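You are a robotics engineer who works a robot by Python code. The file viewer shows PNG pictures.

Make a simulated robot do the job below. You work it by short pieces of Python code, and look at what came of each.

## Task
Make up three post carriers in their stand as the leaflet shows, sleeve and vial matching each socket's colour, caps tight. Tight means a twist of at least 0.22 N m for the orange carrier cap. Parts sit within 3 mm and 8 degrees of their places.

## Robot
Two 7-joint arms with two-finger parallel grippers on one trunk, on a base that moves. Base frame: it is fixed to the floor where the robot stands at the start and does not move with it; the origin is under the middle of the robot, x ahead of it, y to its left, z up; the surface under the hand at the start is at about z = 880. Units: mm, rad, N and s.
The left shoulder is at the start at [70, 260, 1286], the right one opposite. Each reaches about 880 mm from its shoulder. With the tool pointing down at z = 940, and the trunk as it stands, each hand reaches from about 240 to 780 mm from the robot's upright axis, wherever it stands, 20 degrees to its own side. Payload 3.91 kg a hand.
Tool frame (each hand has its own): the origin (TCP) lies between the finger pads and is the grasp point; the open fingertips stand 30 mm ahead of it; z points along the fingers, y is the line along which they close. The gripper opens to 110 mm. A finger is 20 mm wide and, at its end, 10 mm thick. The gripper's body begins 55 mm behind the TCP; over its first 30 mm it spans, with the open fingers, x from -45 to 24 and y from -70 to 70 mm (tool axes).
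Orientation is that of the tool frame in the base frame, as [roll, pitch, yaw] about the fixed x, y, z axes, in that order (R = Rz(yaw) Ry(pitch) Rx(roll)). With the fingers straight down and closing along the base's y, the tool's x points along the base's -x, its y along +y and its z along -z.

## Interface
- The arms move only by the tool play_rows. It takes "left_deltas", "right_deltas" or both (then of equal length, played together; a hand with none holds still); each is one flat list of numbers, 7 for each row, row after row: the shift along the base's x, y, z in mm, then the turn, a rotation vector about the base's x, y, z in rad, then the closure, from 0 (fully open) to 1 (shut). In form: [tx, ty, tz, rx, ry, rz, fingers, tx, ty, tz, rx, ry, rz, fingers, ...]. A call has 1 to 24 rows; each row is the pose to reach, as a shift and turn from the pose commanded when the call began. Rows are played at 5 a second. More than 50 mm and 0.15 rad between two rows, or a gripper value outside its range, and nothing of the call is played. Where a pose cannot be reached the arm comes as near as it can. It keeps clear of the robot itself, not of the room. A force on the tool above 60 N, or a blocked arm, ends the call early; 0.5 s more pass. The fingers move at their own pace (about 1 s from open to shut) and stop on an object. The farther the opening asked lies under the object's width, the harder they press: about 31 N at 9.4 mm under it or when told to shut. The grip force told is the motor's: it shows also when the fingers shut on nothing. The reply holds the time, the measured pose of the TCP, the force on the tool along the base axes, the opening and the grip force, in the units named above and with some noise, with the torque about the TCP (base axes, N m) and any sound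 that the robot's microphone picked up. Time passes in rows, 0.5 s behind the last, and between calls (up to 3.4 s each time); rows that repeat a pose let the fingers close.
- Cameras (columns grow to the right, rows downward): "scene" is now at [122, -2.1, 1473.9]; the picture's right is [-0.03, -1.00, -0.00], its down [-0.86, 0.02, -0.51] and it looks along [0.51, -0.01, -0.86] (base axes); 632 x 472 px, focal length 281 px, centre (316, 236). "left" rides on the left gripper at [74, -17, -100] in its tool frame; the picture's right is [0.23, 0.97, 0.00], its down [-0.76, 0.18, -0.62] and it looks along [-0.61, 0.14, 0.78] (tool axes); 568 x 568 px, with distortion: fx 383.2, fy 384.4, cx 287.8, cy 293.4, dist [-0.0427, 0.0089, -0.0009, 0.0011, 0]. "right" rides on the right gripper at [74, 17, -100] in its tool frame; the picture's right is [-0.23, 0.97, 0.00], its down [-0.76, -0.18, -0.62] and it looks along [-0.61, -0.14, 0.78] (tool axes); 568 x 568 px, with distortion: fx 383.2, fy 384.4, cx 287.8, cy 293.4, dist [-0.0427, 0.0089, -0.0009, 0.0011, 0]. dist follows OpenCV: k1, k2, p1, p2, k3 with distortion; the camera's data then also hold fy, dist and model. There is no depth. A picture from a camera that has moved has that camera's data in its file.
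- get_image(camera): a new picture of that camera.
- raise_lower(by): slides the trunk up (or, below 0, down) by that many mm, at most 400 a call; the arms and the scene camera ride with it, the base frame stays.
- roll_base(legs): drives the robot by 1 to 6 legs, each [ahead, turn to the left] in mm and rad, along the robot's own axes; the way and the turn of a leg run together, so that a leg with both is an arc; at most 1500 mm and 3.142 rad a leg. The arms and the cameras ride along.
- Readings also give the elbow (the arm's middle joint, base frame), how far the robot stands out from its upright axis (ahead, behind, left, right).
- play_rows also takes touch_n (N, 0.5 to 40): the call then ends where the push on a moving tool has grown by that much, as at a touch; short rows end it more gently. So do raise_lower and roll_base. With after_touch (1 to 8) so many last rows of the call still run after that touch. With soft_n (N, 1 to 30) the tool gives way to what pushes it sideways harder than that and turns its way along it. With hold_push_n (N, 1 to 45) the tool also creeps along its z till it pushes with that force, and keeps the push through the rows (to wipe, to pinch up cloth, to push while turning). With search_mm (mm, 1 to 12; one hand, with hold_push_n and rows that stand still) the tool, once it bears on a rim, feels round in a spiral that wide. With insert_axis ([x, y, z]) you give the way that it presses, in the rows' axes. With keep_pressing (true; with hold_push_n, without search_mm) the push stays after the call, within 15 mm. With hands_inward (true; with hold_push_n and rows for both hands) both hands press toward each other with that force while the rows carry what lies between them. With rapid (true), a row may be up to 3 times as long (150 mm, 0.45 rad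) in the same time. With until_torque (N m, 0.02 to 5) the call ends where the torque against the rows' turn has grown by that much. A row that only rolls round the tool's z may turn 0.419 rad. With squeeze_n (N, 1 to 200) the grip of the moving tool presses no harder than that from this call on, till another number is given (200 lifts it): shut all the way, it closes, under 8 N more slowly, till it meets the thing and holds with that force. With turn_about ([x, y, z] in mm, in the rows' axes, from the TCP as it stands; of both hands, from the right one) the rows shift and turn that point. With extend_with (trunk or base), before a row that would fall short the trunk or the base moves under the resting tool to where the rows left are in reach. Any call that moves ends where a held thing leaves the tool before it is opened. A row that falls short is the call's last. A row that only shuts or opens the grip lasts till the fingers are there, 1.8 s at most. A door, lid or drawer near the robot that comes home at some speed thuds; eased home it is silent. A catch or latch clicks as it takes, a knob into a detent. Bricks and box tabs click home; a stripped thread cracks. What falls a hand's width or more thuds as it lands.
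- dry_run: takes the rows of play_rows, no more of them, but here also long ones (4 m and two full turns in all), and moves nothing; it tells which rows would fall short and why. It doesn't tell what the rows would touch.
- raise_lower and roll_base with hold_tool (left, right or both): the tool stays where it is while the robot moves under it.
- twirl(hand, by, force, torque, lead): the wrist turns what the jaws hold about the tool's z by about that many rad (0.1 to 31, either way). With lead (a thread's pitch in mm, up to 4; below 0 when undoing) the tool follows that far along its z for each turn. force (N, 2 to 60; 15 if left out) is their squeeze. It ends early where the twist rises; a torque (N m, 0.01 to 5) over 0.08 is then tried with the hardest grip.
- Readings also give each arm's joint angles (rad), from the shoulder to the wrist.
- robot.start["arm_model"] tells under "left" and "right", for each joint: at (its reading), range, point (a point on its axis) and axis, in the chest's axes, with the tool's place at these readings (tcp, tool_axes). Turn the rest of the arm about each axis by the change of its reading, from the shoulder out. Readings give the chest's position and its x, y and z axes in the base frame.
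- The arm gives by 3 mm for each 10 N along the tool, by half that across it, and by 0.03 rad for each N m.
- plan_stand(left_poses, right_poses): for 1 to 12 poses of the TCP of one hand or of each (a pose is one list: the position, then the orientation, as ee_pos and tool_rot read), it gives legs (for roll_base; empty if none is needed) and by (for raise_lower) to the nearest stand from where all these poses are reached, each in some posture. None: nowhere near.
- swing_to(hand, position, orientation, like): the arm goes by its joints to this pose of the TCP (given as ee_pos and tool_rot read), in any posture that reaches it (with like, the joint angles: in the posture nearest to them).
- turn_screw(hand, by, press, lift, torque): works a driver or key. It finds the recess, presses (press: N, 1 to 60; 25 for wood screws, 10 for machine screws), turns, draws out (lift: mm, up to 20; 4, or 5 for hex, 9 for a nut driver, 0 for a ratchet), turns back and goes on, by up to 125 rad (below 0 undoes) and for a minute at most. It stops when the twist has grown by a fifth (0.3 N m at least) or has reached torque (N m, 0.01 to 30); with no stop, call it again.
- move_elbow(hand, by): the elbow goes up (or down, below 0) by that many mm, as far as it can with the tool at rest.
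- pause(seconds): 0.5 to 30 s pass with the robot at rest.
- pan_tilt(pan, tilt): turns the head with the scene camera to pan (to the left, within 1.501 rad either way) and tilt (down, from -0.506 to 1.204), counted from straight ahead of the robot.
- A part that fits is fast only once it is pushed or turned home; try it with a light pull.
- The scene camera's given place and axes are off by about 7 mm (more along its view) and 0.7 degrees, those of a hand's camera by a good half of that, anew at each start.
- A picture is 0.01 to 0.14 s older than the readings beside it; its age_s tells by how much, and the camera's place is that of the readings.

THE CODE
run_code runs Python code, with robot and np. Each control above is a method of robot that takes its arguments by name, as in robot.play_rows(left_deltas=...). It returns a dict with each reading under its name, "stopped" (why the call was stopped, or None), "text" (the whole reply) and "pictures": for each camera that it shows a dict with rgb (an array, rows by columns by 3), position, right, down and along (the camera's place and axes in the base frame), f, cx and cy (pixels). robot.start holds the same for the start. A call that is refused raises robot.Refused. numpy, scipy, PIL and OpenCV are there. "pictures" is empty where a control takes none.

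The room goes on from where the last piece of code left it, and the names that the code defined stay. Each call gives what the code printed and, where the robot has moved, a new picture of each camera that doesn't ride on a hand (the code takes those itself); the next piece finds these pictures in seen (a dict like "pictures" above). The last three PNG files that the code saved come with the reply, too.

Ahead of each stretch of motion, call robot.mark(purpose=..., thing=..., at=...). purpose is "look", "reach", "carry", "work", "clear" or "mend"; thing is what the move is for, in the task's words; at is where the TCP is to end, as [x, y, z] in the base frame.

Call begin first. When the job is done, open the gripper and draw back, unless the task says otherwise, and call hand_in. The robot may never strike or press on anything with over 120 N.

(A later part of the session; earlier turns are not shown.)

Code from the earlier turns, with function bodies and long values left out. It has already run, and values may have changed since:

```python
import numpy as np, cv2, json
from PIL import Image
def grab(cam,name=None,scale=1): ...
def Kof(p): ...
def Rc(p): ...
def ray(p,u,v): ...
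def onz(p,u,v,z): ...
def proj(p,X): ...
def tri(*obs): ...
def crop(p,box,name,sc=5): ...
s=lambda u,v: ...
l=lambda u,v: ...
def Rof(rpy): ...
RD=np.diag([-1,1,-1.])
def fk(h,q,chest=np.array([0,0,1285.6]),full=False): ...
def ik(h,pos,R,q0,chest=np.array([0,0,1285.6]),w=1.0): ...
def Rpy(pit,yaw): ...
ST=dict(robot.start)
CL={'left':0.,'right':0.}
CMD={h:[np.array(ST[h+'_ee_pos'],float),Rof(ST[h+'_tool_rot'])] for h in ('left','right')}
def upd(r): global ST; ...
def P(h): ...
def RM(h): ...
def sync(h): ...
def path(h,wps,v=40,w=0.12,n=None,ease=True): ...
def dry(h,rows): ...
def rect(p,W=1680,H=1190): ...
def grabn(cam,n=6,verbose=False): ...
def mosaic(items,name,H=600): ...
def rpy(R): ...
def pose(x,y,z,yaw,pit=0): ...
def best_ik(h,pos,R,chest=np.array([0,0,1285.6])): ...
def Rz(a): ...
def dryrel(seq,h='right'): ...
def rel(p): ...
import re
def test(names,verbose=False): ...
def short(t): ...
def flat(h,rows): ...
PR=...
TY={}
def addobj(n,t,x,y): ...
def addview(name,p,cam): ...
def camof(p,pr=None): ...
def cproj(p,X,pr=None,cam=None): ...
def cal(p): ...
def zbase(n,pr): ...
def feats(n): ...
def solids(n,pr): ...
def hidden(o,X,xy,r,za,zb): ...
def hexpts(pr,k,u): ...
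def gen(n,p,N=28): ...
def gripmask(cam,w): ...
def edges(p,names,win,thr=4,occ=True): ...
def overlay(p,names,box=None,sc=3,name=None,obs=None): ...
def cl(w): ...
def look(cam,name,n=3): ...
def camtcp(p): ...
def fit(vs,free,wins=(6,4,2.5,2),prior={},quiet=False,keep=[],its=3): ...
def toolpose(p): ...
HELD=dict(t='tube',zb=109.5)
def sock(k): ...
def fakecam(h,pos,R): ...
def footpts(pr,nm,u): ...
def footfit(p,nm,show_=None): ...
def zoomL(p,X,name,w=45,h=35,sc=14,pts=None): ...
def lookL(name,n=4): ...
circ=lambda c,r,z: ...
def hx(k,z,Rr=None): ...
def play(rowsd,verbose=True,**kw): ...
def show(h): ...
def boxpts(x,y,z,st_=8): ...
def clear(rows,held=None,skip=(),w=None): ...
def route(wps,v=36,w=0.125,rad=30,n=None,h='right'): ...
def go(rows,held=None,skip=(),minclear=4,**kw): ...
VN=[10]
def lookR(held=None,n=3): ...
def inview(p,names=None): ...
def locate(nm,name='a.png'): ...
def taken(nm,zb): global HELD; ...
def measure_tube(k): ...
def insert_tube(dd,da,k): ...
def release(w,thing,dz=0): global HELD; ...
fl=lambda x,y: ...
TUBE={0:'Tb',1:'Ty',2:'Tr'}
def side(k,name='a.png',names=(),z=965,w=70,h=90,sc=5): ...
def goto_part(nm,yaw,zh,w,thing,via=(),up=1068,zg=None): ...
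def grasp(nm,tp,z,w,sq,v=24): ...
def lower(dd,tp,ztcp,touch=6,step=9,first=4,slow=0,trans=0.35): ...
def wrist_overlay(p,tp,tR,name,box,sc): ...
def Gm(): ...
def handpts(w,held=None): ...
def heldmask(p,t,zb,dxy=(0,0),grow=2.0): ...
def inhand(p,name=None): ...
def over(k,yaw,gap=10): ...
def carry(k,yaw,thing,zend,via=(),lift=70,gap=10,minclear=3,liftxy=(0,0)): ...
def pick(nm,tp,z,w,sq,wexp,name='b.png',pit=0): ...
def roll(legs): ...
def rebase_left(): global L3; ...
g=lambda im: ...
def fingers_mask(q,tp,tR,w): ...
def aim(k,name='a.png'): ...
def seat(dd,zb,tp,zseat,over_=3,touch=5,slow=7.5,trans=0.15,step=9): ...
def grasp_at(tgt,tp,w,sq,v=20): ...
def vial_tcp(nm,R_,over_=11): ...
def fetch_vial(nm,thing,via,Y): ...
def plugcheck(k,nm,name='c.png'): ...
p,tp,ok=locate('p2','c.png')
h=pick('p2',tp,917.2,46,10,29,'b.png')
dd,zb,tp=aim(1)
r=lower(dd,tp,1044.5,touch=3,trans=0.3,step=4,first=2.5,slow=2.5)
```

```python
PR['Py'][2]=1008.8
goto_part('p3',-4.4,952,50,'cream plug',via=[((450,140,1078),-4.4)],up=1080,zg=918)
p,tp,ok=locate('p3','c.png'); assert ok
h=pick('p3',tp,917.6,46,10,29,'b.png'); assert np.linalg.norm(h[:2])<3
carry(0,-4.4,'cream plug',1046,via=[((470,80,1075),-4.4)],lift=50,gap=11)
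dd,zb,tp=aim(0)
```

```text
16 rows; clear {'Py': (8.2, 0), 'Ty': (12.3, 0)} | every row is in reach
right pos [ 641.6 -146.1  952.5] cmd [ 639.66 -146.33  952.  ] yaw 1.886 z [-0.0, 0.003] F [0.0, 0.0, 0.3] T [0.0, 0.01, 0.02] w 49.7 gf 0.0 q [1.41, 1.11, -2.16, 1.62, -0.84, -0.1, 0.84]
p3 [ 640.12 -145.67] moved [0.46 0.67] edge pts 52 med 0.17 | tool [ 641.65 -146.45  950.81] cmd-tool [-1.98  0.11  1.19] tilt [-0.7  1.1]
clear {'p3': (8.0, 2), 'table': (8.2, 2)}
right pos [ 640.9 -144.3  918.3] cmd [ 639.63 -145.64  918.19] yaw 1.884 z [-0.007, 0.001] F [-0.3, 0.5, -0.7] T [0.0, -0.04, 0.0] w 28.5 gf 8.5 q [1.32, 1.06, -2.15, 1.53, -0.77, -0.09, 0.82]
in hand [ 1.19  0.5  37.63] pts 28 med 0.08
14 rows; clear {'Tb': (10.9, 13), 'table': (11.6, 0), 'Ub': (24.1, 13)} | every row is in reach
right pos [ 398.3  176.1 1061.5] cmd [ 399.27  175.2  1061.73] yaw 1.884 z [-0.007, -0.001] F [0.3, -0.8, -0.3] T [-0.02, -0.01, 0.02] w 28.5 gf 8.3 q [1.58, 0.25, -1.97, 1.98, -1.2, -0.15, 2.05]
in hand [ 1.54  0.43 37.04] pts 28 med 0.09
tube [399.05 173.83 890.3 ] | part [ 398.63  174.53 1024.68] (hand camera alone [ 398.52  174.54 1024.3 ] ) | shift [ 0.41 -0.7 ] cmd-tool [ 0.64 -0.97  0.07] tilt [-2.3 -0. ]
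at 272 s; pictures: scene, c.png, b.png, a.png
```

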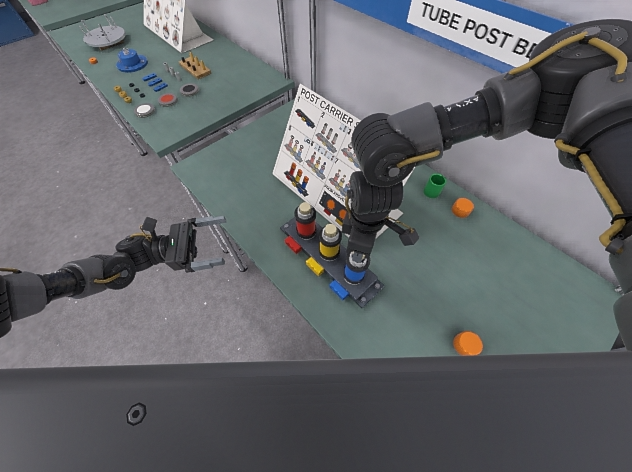

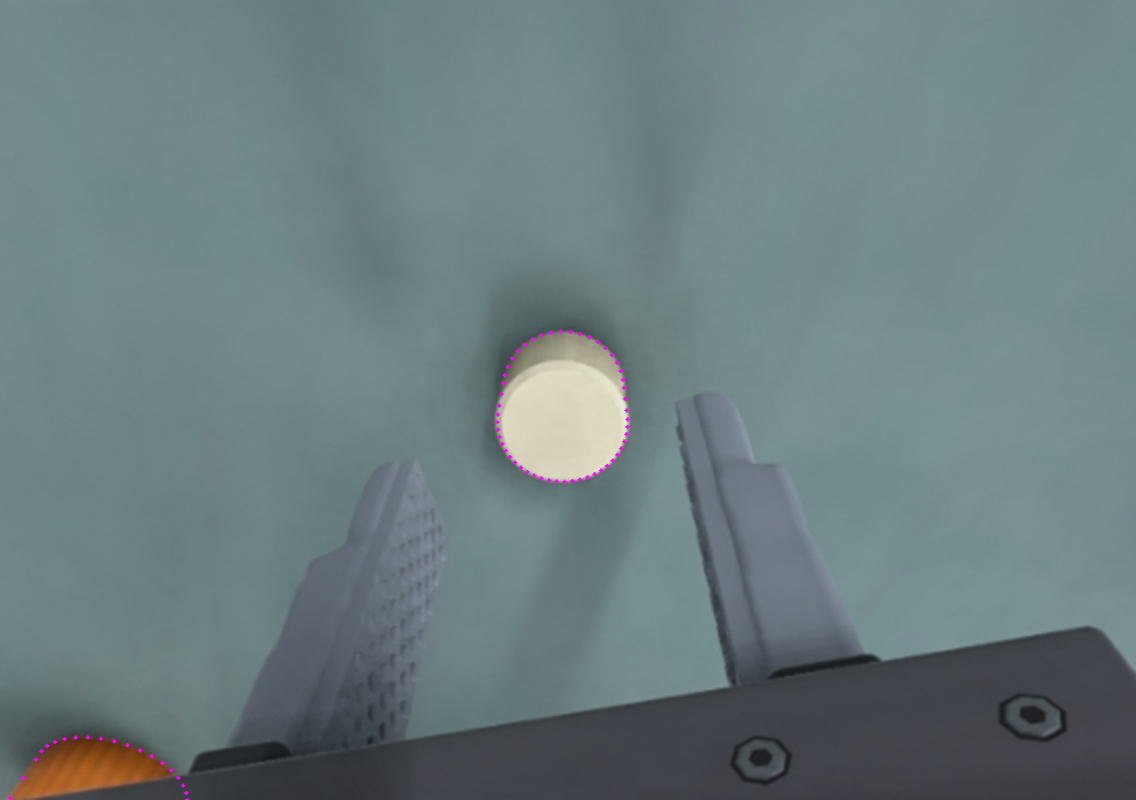

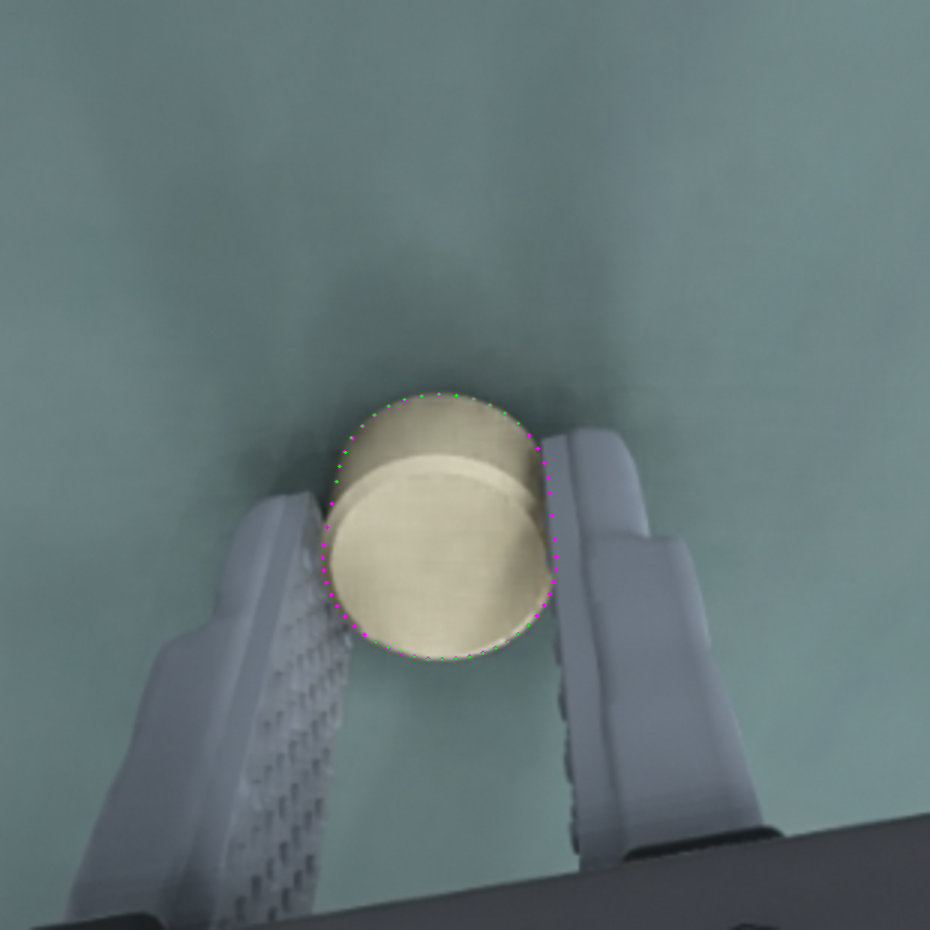

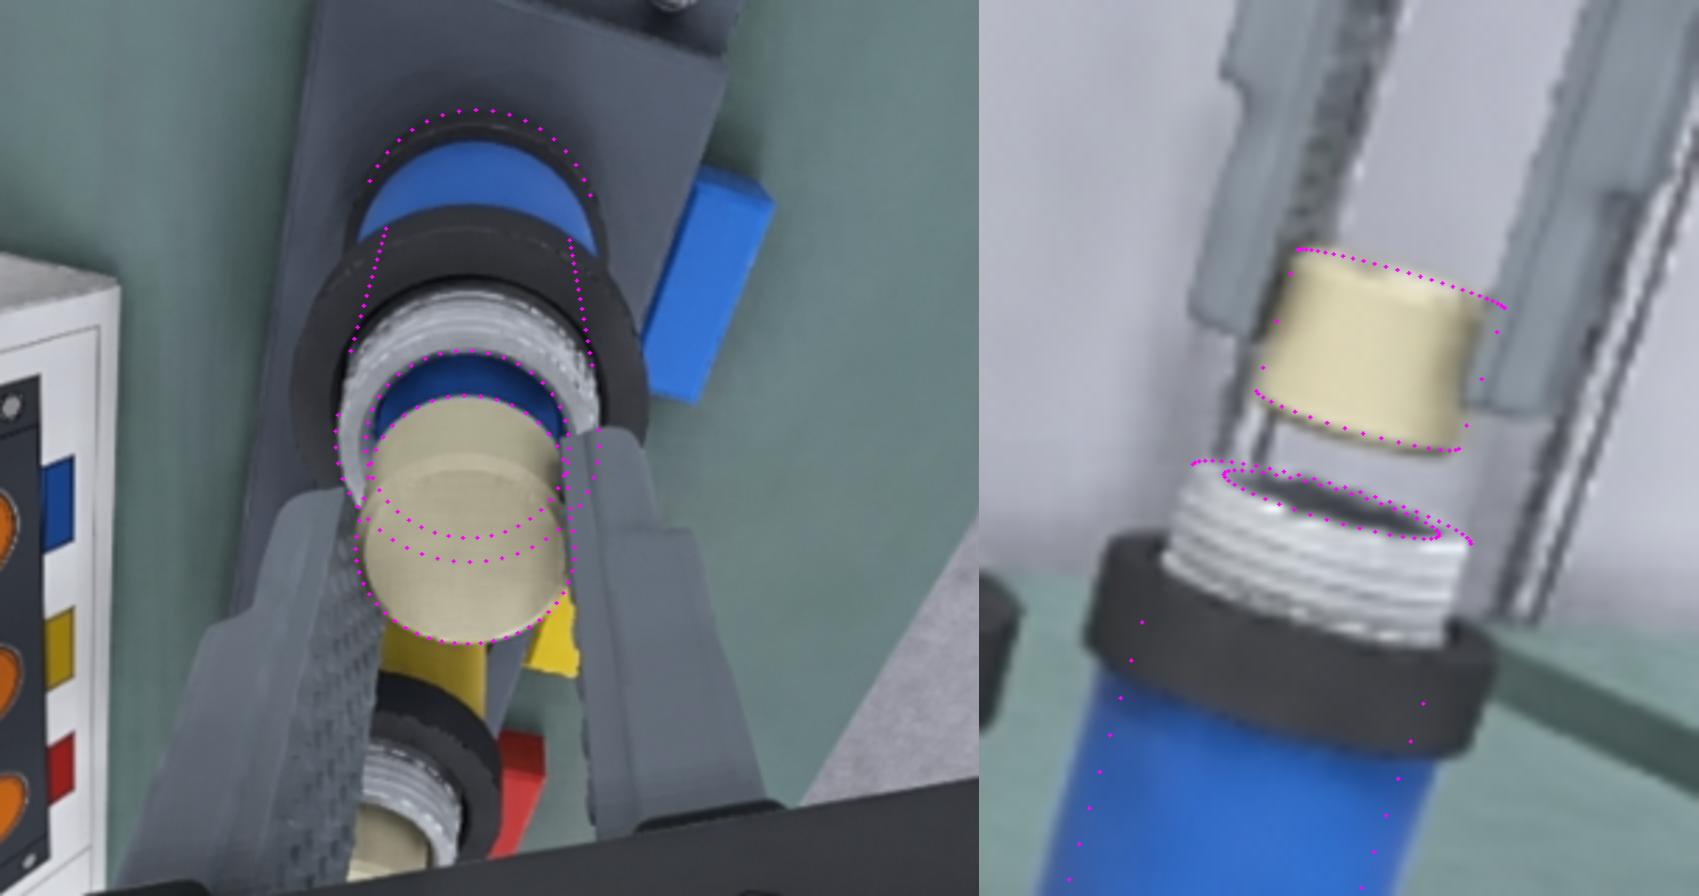

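```python
r=lower(dd,tp,1045.7,touch=3,trans=0.3,step=5,first=4,slow=2.5)
assert P('right')[2]-HELD['zb']<1011.5
release(46,'cream plug',dz=-1 if r['stopped'] else 0)
plugcheck(0,'Pb')
```

```text
right pos [ 400.4  175.7 1044.2] cmd [ 399.04  175.46 1045.7 ] yaw 1.884 z [-0.007, -0.001] F [0.9, -0.4, -0.1] T [0.01, 0.0, 0.0] w 28.5 gf 7.6 q [1.54, 0.25, -1.98, 1.96, -1.18, -0.18, 2.02]
Pb [ 400.01  173.24 1009.02] tube [399.05 173.83 890.3 ]
at 274 s; pictures: scene, c.png
```

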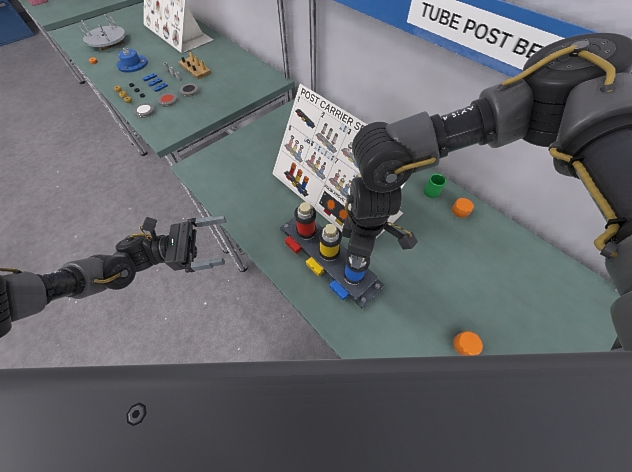

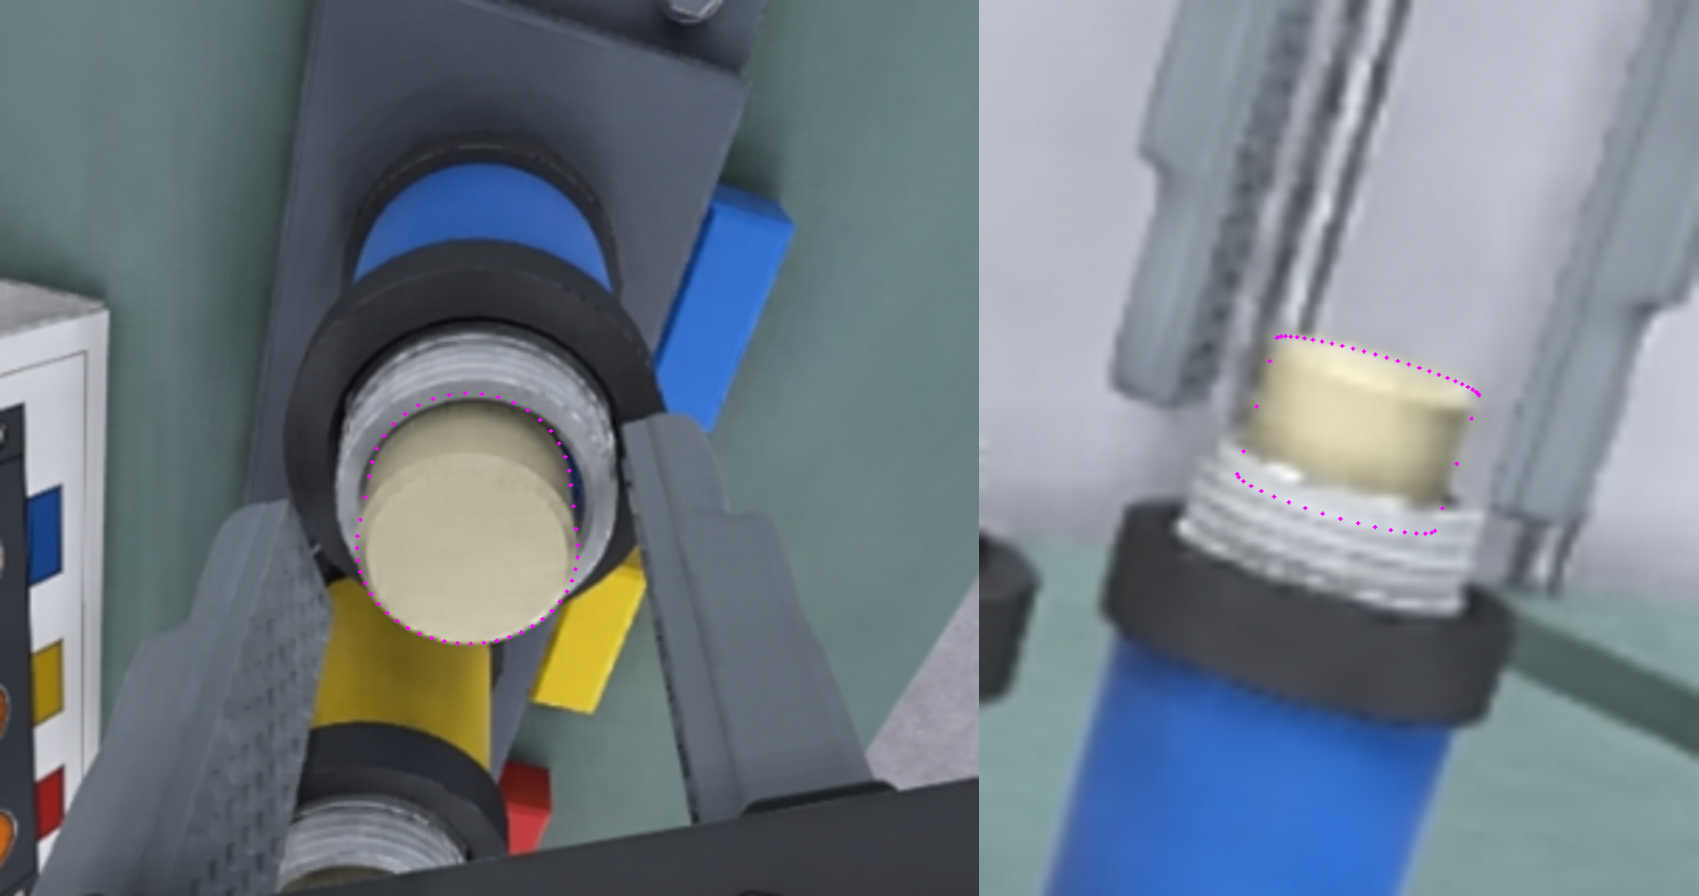

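```python
for n in('Pr','Py','Pb'): PR[n][2]=1009.
def dr(wps):
    p0,Rg=CMD['right']; rows=[]; last=(p0,-4.4)
    for pos,y in wps:
        pos=np.array(pos,float); n=max(1,int(np.ceil(abs(y-last[1])/0.9)))
        for f in np.arange(1,n+1)/n: rows.append((last[0]+f*(pos-last[0]),Rpy(0,last[1]+f*(y-last[1])),cl(70)))
        last=(pos,y)
    return len(rows),robot.dry_run(right_deltas=flat('right',rows))['text']
c1=PR['c1']; c2=PR['c2']; c3=PR['c3']
print('c1',dr([((400,170,1080),-4.4),((420,60,1060),-3.6),((*c1,960),-2.3),((*c1,915),-2.3)]))
print('c3',dr([((400,170,1080),-4.4),((560,60,1060),-3.),((*c3,960),-0.8),((*c3,915),-0.8)]))
print('c2',dr([((400,170,1080),-4.4),((450,-100,1030),-3.6),((400,-270,985),-2.6),((*c2,955),-2.3),((*c2,915),-2.3)]))
for k in range(3):
    t=PR[TUBE[k]][:2]
    print(k,dr([((400,170,1080),-4.4),((*t,1075),-4.4),((*t,1075),0.4)]))
    print(k,dr([((400,170,1080),-4.4),((*t,1045),-4.4),((*t,1045),-5.8)]))
print(robot.start['arm_model']['right'])
```

```text
c1 (5, 'every row is in reach')
c3 (7, 'right hand would fall short: row 7 (row 7: joint 3 at its end (1 is at the shoulder); short by 31.0 mm and 0.0 rad; another posture of the arm reaches the last pose; with extend_with the robot looks for a place from which the rows are in reach)')
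c2 (6, 'every row is in reach')
0 (8, 'every row is in reach')
0 (4, 'right hand would fall short: row 4 (row 4: joint 5, 7 at its end (1 is at the shoulder); short by 3.0 mm and 0.349 rad; another posture of the arm reaches the last pose; with extend_with the robot looks for a place from which the rows are in reach)')
1 (8, 'every row is in reach')
1 (4, 'right hand would fall short: row 4 (row 4: joint 5, 7 at its end (1 is at the shoulder); short by 1.0 mm and 0.122 rad; another posture of the arm reaches the last pose; with extend_with the robot looks for a place from which the rows are in reach)')
2 (8, 'every row is in reach')
2 (4, 'every row is in reach')
{'at': [2.16368, 0.56409, -1.53484, 2.50978, -1.3446, 0.57212, -2.69008], 'range': [[-1.15192, 2.96706], [-0.40143, 2.56563], [-2.56563, 2.56563], [0.03491, 2.51327], [-1.46608, 1.46608], [-2.00713, 2.00713], [-3.00197, 3.00197]], 'point': [[69.8, -187.7, 0.1], [69.8, -260.1, 0.1], [149.4, -320.8, 53.7], [348.1, -436.2, 189.0], [298.3, -209.0, 162.5], [336.2, -190.5, 97.4], [336.3, -190.4, 42.4]], 'axis': [[0.0, -1.0, 0.0001], [0.5589, -0.0001, -0.8292], [0.7007, -0.5346, 0.4724], [-0.5745, -0.0303, 0.8179], [0.7552, 0.3657, 0.544], [-0.4364, 0.8997, 0.0011], [0.0022, 0.0022, -1.0]], 'slides': [False, False, False, False, False, False, False], 'tcp': [336.6, -190.1, -92.6], 'tool_axes': [[-1.0, -0.0002, -0.0022], [-0.0002, 1.0, 0.0022], [0.0022, 0.0022, -1.0]]}
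at 274 s; pictures: scene
```

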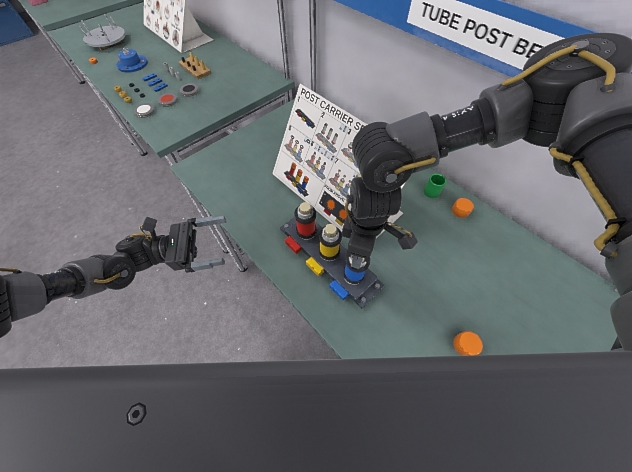

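```python
def flow(pts,y0,y1,c1_,v=40,w=0.14,rad=30,cfrom=.15,pit=(0,0),hold=0):
    p0=CMD['right'][0]; W=[p0]+[np.array(p,float) for p in pts]; out=[W[0]]
    for a,b,c in zip(W,W[1:],W[2:]):
        la=np.linalg.norm(b-a); lc=np.linalg.norm(c-b); r=min(rad,la/2,lc/2); A=b+(a-b)*r/la; C=b+(c-b)*r/lc
        out+=[(1-f)**2*A+2*f*(1-f)*b+f*f*C for f in np.linspace(0,1,9)]
    out=np.array(out+[W[-1]]); s=np.r_[0,np.cumsum(np.linalg.norm(np.diff(out,axis=0),axis=1))]; L=s[-1]
    def prof(n,head,tail):
        wt=np.ones(n); wt[:len(head)]=head; wt[n-len(tail):]=tail; return np.cumsum(wt)/wt.sum(),1/wt.sum()
    for n in range(6,80):
        fp,sp=prof(n,[.45,.8],[.8,.5,.25,.08]); fy,sy=prof(n,[.3,.8],[.9,.5,.15])
        if L*sp<=v and abs(y1-y0)*sy<=w: break
    c0=CL['right']; rows=[]
    for a,b in zip(fp,fy):
        pos=np.array([np.interp(a*L,s,out[:,i]) for i in range(3)])
        rows.append((pos,Rpy(pit[0]+b*(pit[1]-pit[0]),y0+b*(y1-y0)),c0+(c1_-c0)*np.clip((a-cfrom)/.4,0,1)))
    return rows
YAW=-4.4
robot.mark(purpose='reach',thing='orange cap',at=[*PR['c1'].round().tolist(),915])
p0=CMD['right'][0]; t=PR['c1']
rows=flow([(*p0[:2],1085),(410,40,1060),(t[0],t[1]+14,1005),(*t,962)],YAW,-2.35,cl(76))
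go(rows); YAW=-2.35
p,tp,ok=locate('c1','c.png'); print(ok)
```

```text
17 rows; clear {'Pb': (8.4, 0), 'Tb': (8.9, 0), 'Ub': (22.0, 0), 'c1': (24.0, 16)} | every row is in reach
right pos [ 413.7 -143.3  962.1] cmd [ 413.2  -142.25  962.  ] yaw -2.346 z [-0.001, -0.003] F [0.4, -0.1, 0.1] T [0.04, -0.02, -0.02] w 76.4 gf 0.0 q [1.2, 1.11, -2.16, 2.32, -0.91, -0.71, -0.7]
c1 [ 414.78 -143.62] moved [ 1.58 -1.37] edge pts 54 med 0.16 | tool [ 414.32 -144.42  962.31] cmd-tool [-1.11  2.17 -0.31] tilt [ 0.2 -4.4]
True
at 278 s; pictures: scene, c.png
```

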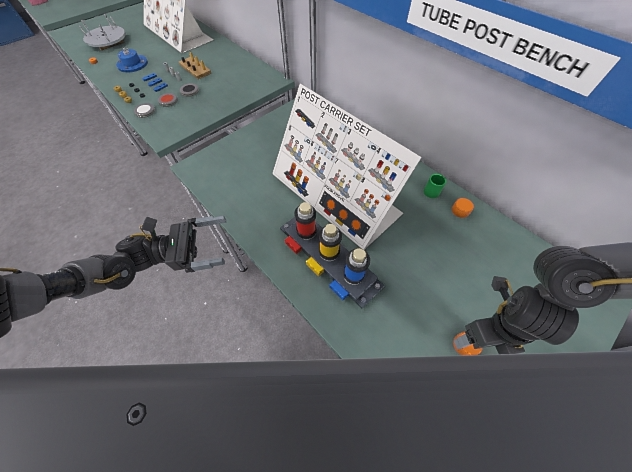

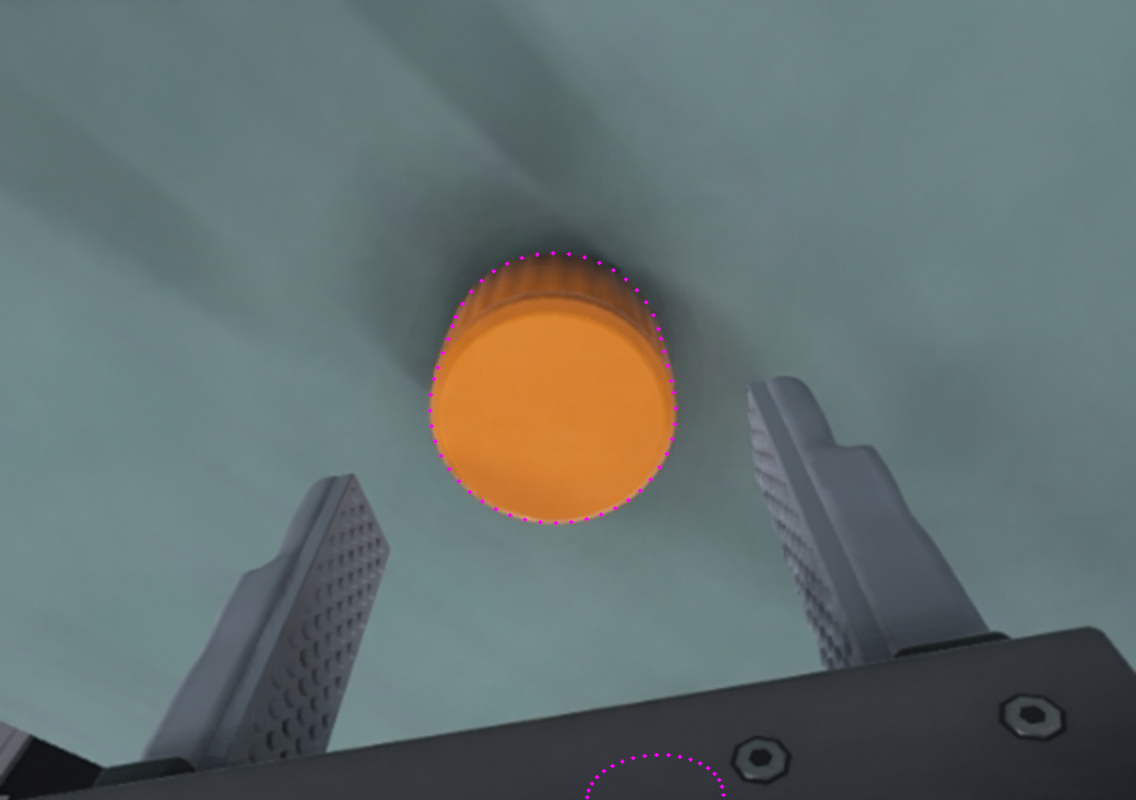

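```python
h=pick('c1',tp,915,70,30,54,'b.png'); print(h,HELD, RM('right')[:,2])
```

```text
clear {'table': (4.8, 3), 'c1': (7.4, 3)}
right pos [ 416.5 -143.4  914.8] cmd [ 414.5  -143.07  914.85] yaw -2.348 z [-0.002, -0.005] F [0.2, 0.8, 0.2] T [0.01, 0.04, -0.04] w 52.7 gf 30.9 q [1.06, 1.07, -2.14, 2.17, -0.74, -0.72, -0.85]
in hand [ 0.84  0.33 33.87] pts 34 med 0.2
[ 0.84  0.33 33.87] {'t': 'cap', 'zb': np.float64(33.874479069619085), 'nm': 'c1', 'pit': 0, 'dxy': array([0.84, 0.33])} [-0. -0. -1.]
at 280 s; pictures: scene, b.png
```

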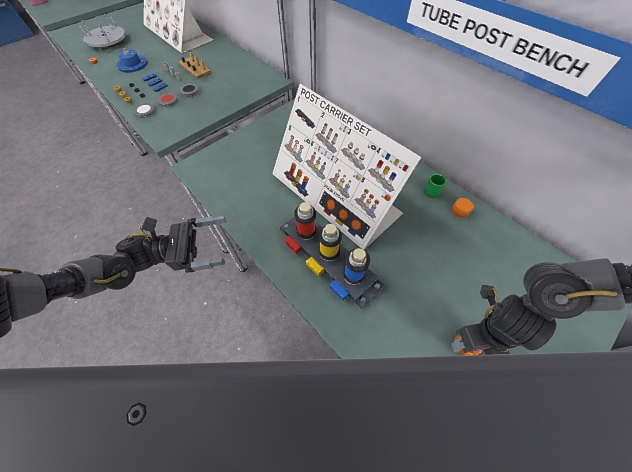

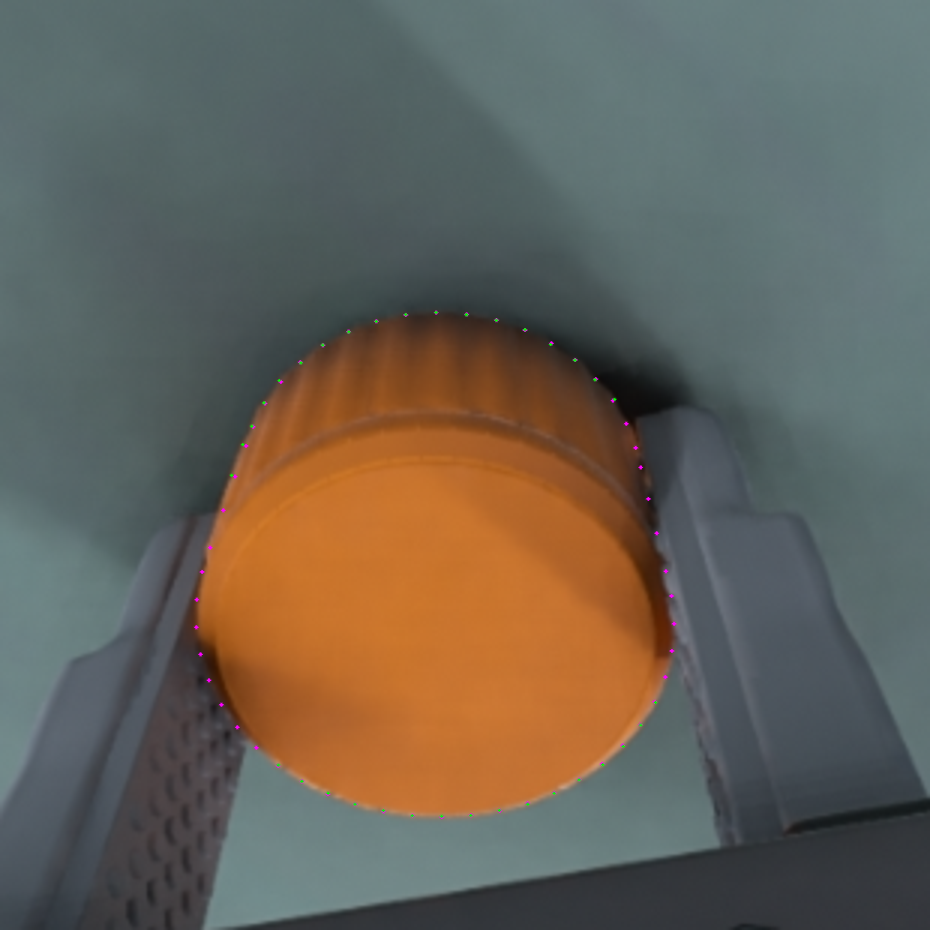

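```python
p=lookR()
q=fakecam('right',np.zeros(3),Rpy(0,0)); q.update(rgb=p['rgb'],f32=p['f32'],R0=Rc(q),name='hand',mask=p['mask0'],objs=[]); PR['v_hand']=np.zeros(6)
TY['H']='cap'; PR['H']=RD@np.r_[0,0.3,35.0]; old=PR['cap'].copy()
ob=fit([(q,['H'])],[('H',[0,1]),'cap'],wins=(5,3,2,1.5),prior={'H':2.,'cap':1.5})
print(RD@PR['H'],PR['cap']); overlay(q,['H'],(130,60,440,370),3,'b.png',ob); TY.pop('H'); newcap=PR['cap'].copy(); PR['cap']=old
```

```text
H [  0.1    0.06 -35.  ] +- [0.32 0.13]
cap [27.6  30.49] +- [0.27 0.65]
n 34 median 0.12 inl 1.0
[-0.1   0.06 35.  ] [27.6  30.49]
at 280 s; pictures: b.png
```

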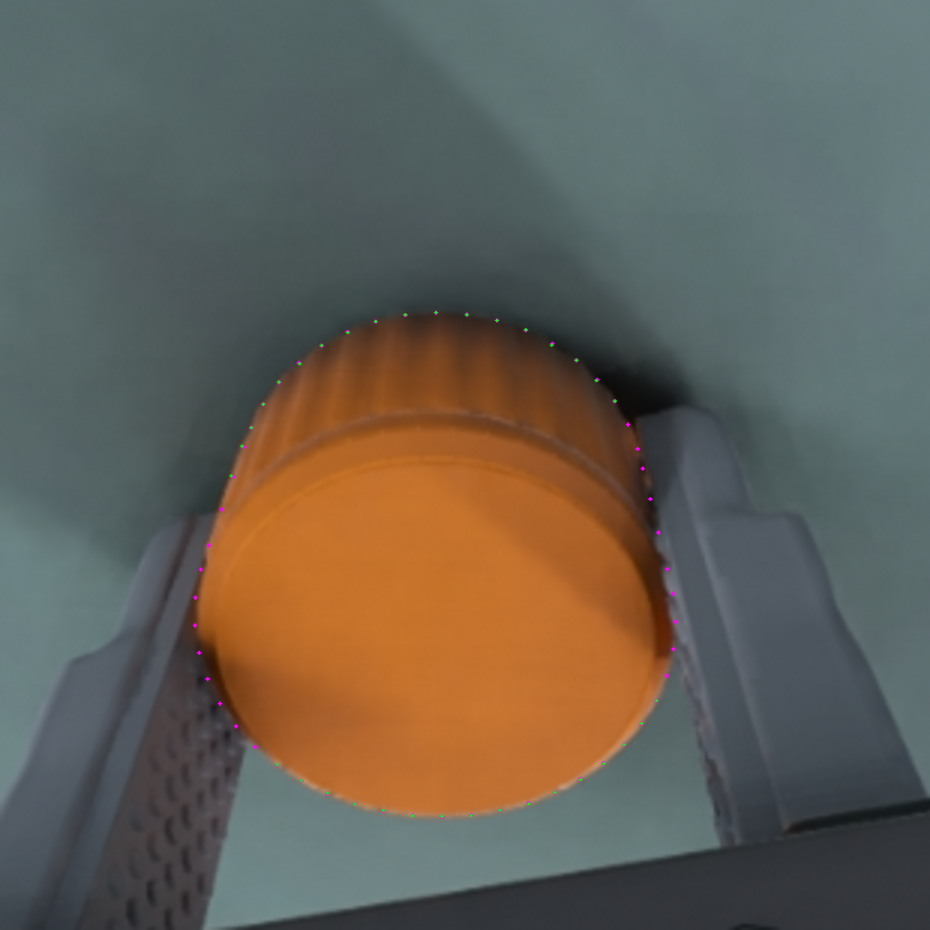

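```python
PR['cap']=np.array([27.5,30.6]); HELD['zb']=34.9; HELD['dxy']=np.array([0.,0.1])
def carrycap(k,y1,via,lift=45,pit0=0,gap=11):
    global YAW
    p0=CMD['right'][0]; tg=over(k,y1,gap); robot.mark(purpose='carry',thing='orange cap',at=[*tg[:2].round().tolist(),1042])
    back=(np.array(via[-1])-tg)[:2]; back/=np.linalg.norm(back)
    rows=flow([p0+[0,0,lift],*via,tg+np.r_[back*30,40],tg+[0,0,24],tg],YAW,y1,1.,pit=(pit0,0))
    r=go(rows,HELD); YAW=y1; return r
carrycap(2,0.0,[(415,60,1092),(420,200,1098)])
dd,zb,tp=aim(2)
```

```text
20 rows; clear {'table': (8.1, 0), 'Pr': (11.7, 19), 'Tr': (12.6, 19), 'Ur': (24.1, 19)} | every row is in reach
right pos [ 435.8  359.4 1059.1] cmd [ 433.69  360.76 1059.  ] yaw 0.002 z [0.001, -0.0] F [0.0, -0.3, -0.2] T [-0.01, -0.02, 0.02] w 52.7 gf 30.9 q [1.61, -0.18, -2.14, 1.12, -1.05, 0.28, -2.69]
in hand [ 0.16  0.07 34.87] pts 34 med 0.35
tube [433.57 360.95 890.3 ] | part [ 434.83  358.84 1024.8 ] (hand camera alone [ 434.88  359.09 1024.62] ) | shift [-1.26  2.11] cmd-tool [-1.38  2.05 -0.43] tilt [1.1 1.2]
at 284 s; pictures: scene, a.png
```

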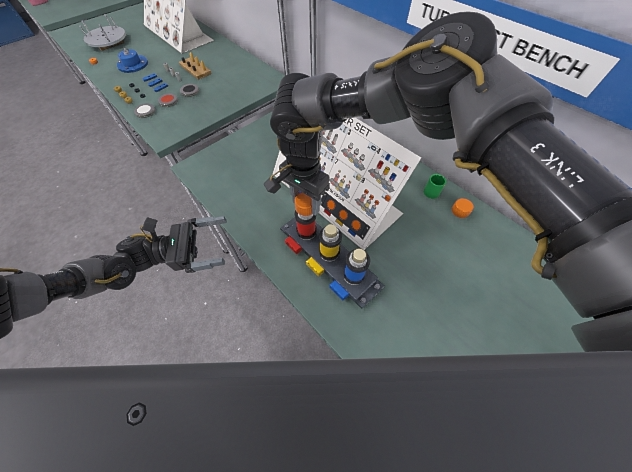

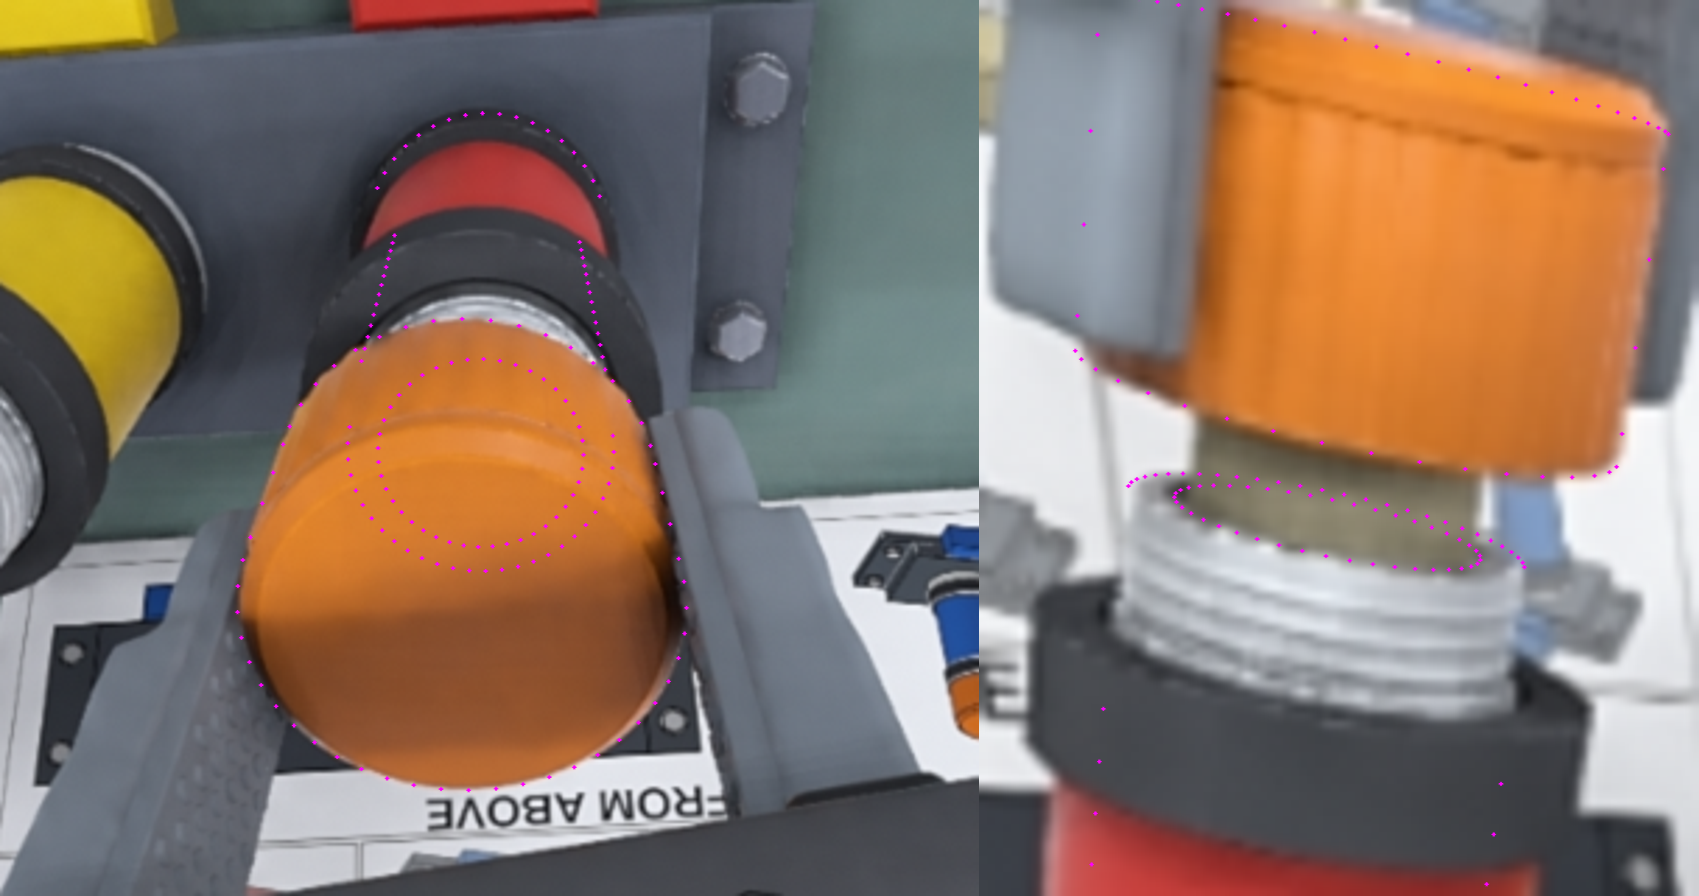

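```python
r=lower(dd,tp,1036.5,touch=5,trans=0.3,step=4,first=4,slow=10)
print('cap bottom',P('right')[2]-HELD['zb'])
def capview(k,name='a.png'):
    p=lookR(); VN[0]+=1; q=lookL('L%d'%VN[0],4); T=TUBE[k]
    u=cproj(q,np.r_[PR[T][:2],1012])[0].astype(int)
    TY['H']='cap'; PR['H']=np.r_[PR[T][:2],P('right')[2]-35.]
    tp_,tR=toolpose(p); q['mask']=fingers_mask(q,tp_,tR,ST['right_width'])
    Ln=[n for n in TY if len(PR[n])==3 and n!='H' and TY[n]!='plug']; q['objs']=list(TY)
    fit([(q,Ln)],['v_'+q['name']],wins=(3,2),quiet=True)
    im2=overlay(q,[],(u[0]-55,u[1]-56,u[0]+55,u[1]+56),8); im1=overlay(p,[],(110,50,460,370),2.8); TY.pop('H')
    Image.fromarray(np.hstack([im1[:896],im2[:896]])).save(name); return p,q
p,q=capview(2)
```

```text
>> stopped in row 8 (right hand): the force on the tool changed by as much as was asked; the commanded pose now lies on the row's line, as far along as the tool got
right pos [ 435.5  362.7 1043.4] cmd [ 433.81  360.82 1043.38] yaw -0.001 z [0.003, -0.002] F [1.0, -0.8, 0.4] T [-0.02, -0.07, -0.02] w 52.7 gf 30.5 q [1.58, -0.2, -2.17, 1.06, -1.03, 0.28, -2.71]
cap bottom 1008.5253794920023
at 286 s; pictures: scene, a.png
```

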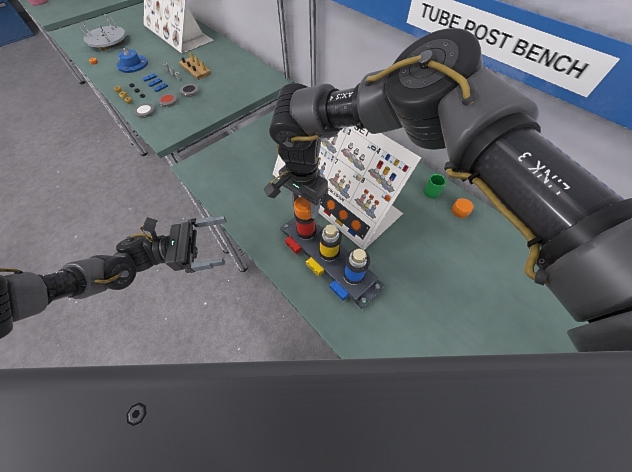

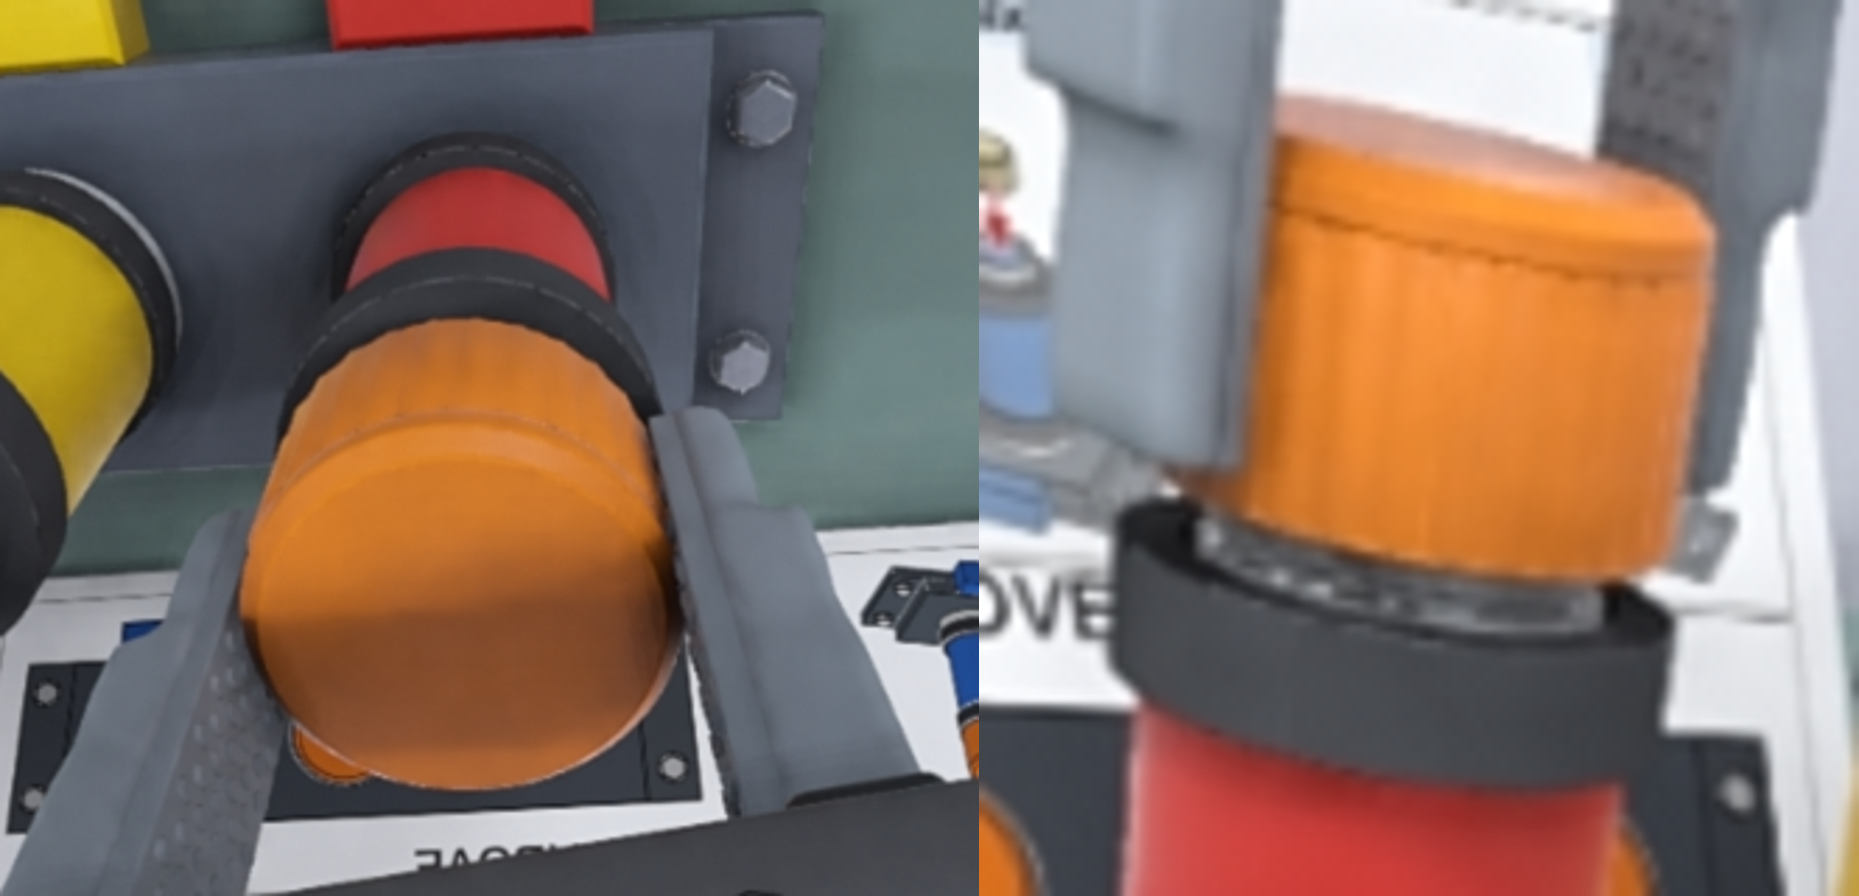

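```python
def curyaw(near):
    R=CMD['right'][1]; y=np.arctan2(-R[1,0],-R[0,0]); return y+2*np.pi*np.round((near-y)/(2*np.pi))
def screw(steps,tq,push=5):
    global YAW
    p0,R0=CMD['right']; a=np.cumsum(steps); q0=ST['right_joints'][6] if 'right_joints' in ST else None; z0=P('right')[2]
    m0=RM('right').copy(); kw=dict(until_torque=tq); 
    if push: kw['hold_push_n']=push
    r=upd(robot.play_rows(right_deltas=[float(x) for t in a for x in (0,0,0,0,0,-t,1)],**kw))
    extra=[l_ for l_ in r['text'].split('\n') if not re.match(r'(clock|left_|right_|left joints|right joints|trunk travel|robot x|stands out|chest|head pan)',l_)]
    print('>>',' | '.join(extra))
    d=RM('right')@m0.T; turned=(-np.arctan2(d[1,0],d[0,0])+0.15)%(2*np.pi)-0.15
    YAW=YAW-(turned if r['stopped'] else a[-1]); CMD['right']=[np.r_[p0[:2],P('right')[2]],Rpy(0,YAW)]
    print('turned %.3f of %.3f, dz %.2f, yaw %.3f'%(turned,a[-1],P('right')[2]-z0,YAW)); show('right'); return r
print([k for k in ST.keys()])
robot.mark(purpose='work',thing='orange cap',at=[434,361,1039])
r=screw([.1,.2]+[.33]*9+[.25,.18]+[.12]*11,0.12)
print(r['text'])
p,q=capview(2)
```

```text
['stopped', 'text', 'clock', 'left_ee_pos', 'left_tool_rot', 'left_contact_force', 'left_wrist_torque', 'left_width', 'left_gripper_force', 'left_joint angles', 'left_elbow', 'right_ee_pos', 'right_tool_rot', 'right_contact_force', 'right_wrist_torque', 'right_width', 'right_gripper_force', 'right_joint angles', 'right_elbow', 'trunk travel left (down, up)', 'robot x, y, heading', 'stands out', 'chest position', 'chest axes', 'head pan, tilt', 'pictures', 'arm_model', "left joints allow a turn about the tool's z of", "right joints allow a turn about the tool's z of", 'stopped in row 11 (right hand)', 'left_mean force', 'right_mean force',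 'stopped in row 12 (right hand)', 'stopped in row 15 (right hand)', 'stopped in row 14 (right hand)', 'stopped in row 8 (right hand)', 'stopped in row 9 (right hand)', 'stopped in row 5 (right hand)']
>> 
turned 5.022 of 5.020, dz -5.10, yaw -5.020
right pos [ 436.5  360.3 1038.3] cmd [ 433.81  360.82 1038.3 ] yaw 1.261 z [-0.002, 0.001] F [0.2, -0.4, 6.5] T [-0.03, 0.02, 0.05] w 52.7 gf 30.9 q [1.3, -0.16, -1.48, 0.81, -1.48, -0.28, 1.91]
clock: 291.6
left_ee_pos: [223.7, 489.0, 1011.6]
left_tool_rot: [-0.042, -1.493, 2.383]
left_contact_force: [0.4, -0.1, -0.1]
left_wrist_torque: [-0.01, 0.03, -0.02]
left_width: 110.1
left_gripper_force: 0.0
left_joint angles: [0.691, 0.815, -1.593, 1.183, 0.389, 1.171, -2.112]
left_elbow: [-122.0, 560.0, 1208.8]
right_ee_pos: [436.5, 360.3, 1038.3]
right_tool_rot: [3.139, 0.0, -1.881]
right_contact_force: [0.2, -0.4, 6.5]
right_wrist_torque: [-0.03, 0.02, 0.05]
right_width: 52.7
right_gripper_force: 30.9
right_joint angles: [1.302, -0.157, -1.475, 0.808, -1.484, -0.284, 1.913]
right_elbow: [441.7, 132.6, 1334.3]
right joints allow a turn about the tool's z of: [1.047, -5.585]
trunk travel left (down, up): [-937.0, 3.0]
robot x, y, heading: [1.1, 4.8, 0.666]
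stands out: [644.0, 284.0, 581.0, 325.0]
chest position: [-0.1, 1.6, 1426.7]
chest axes: [[0.7883, 0.6153, 0.0005], [-0.6153, 0.7883, -0.0001], [-0.0004, -0.0003, 1.0]]
head pan, tilt: [-0.028, 1.031]
at 292 s; pictures: scene, a.png
```

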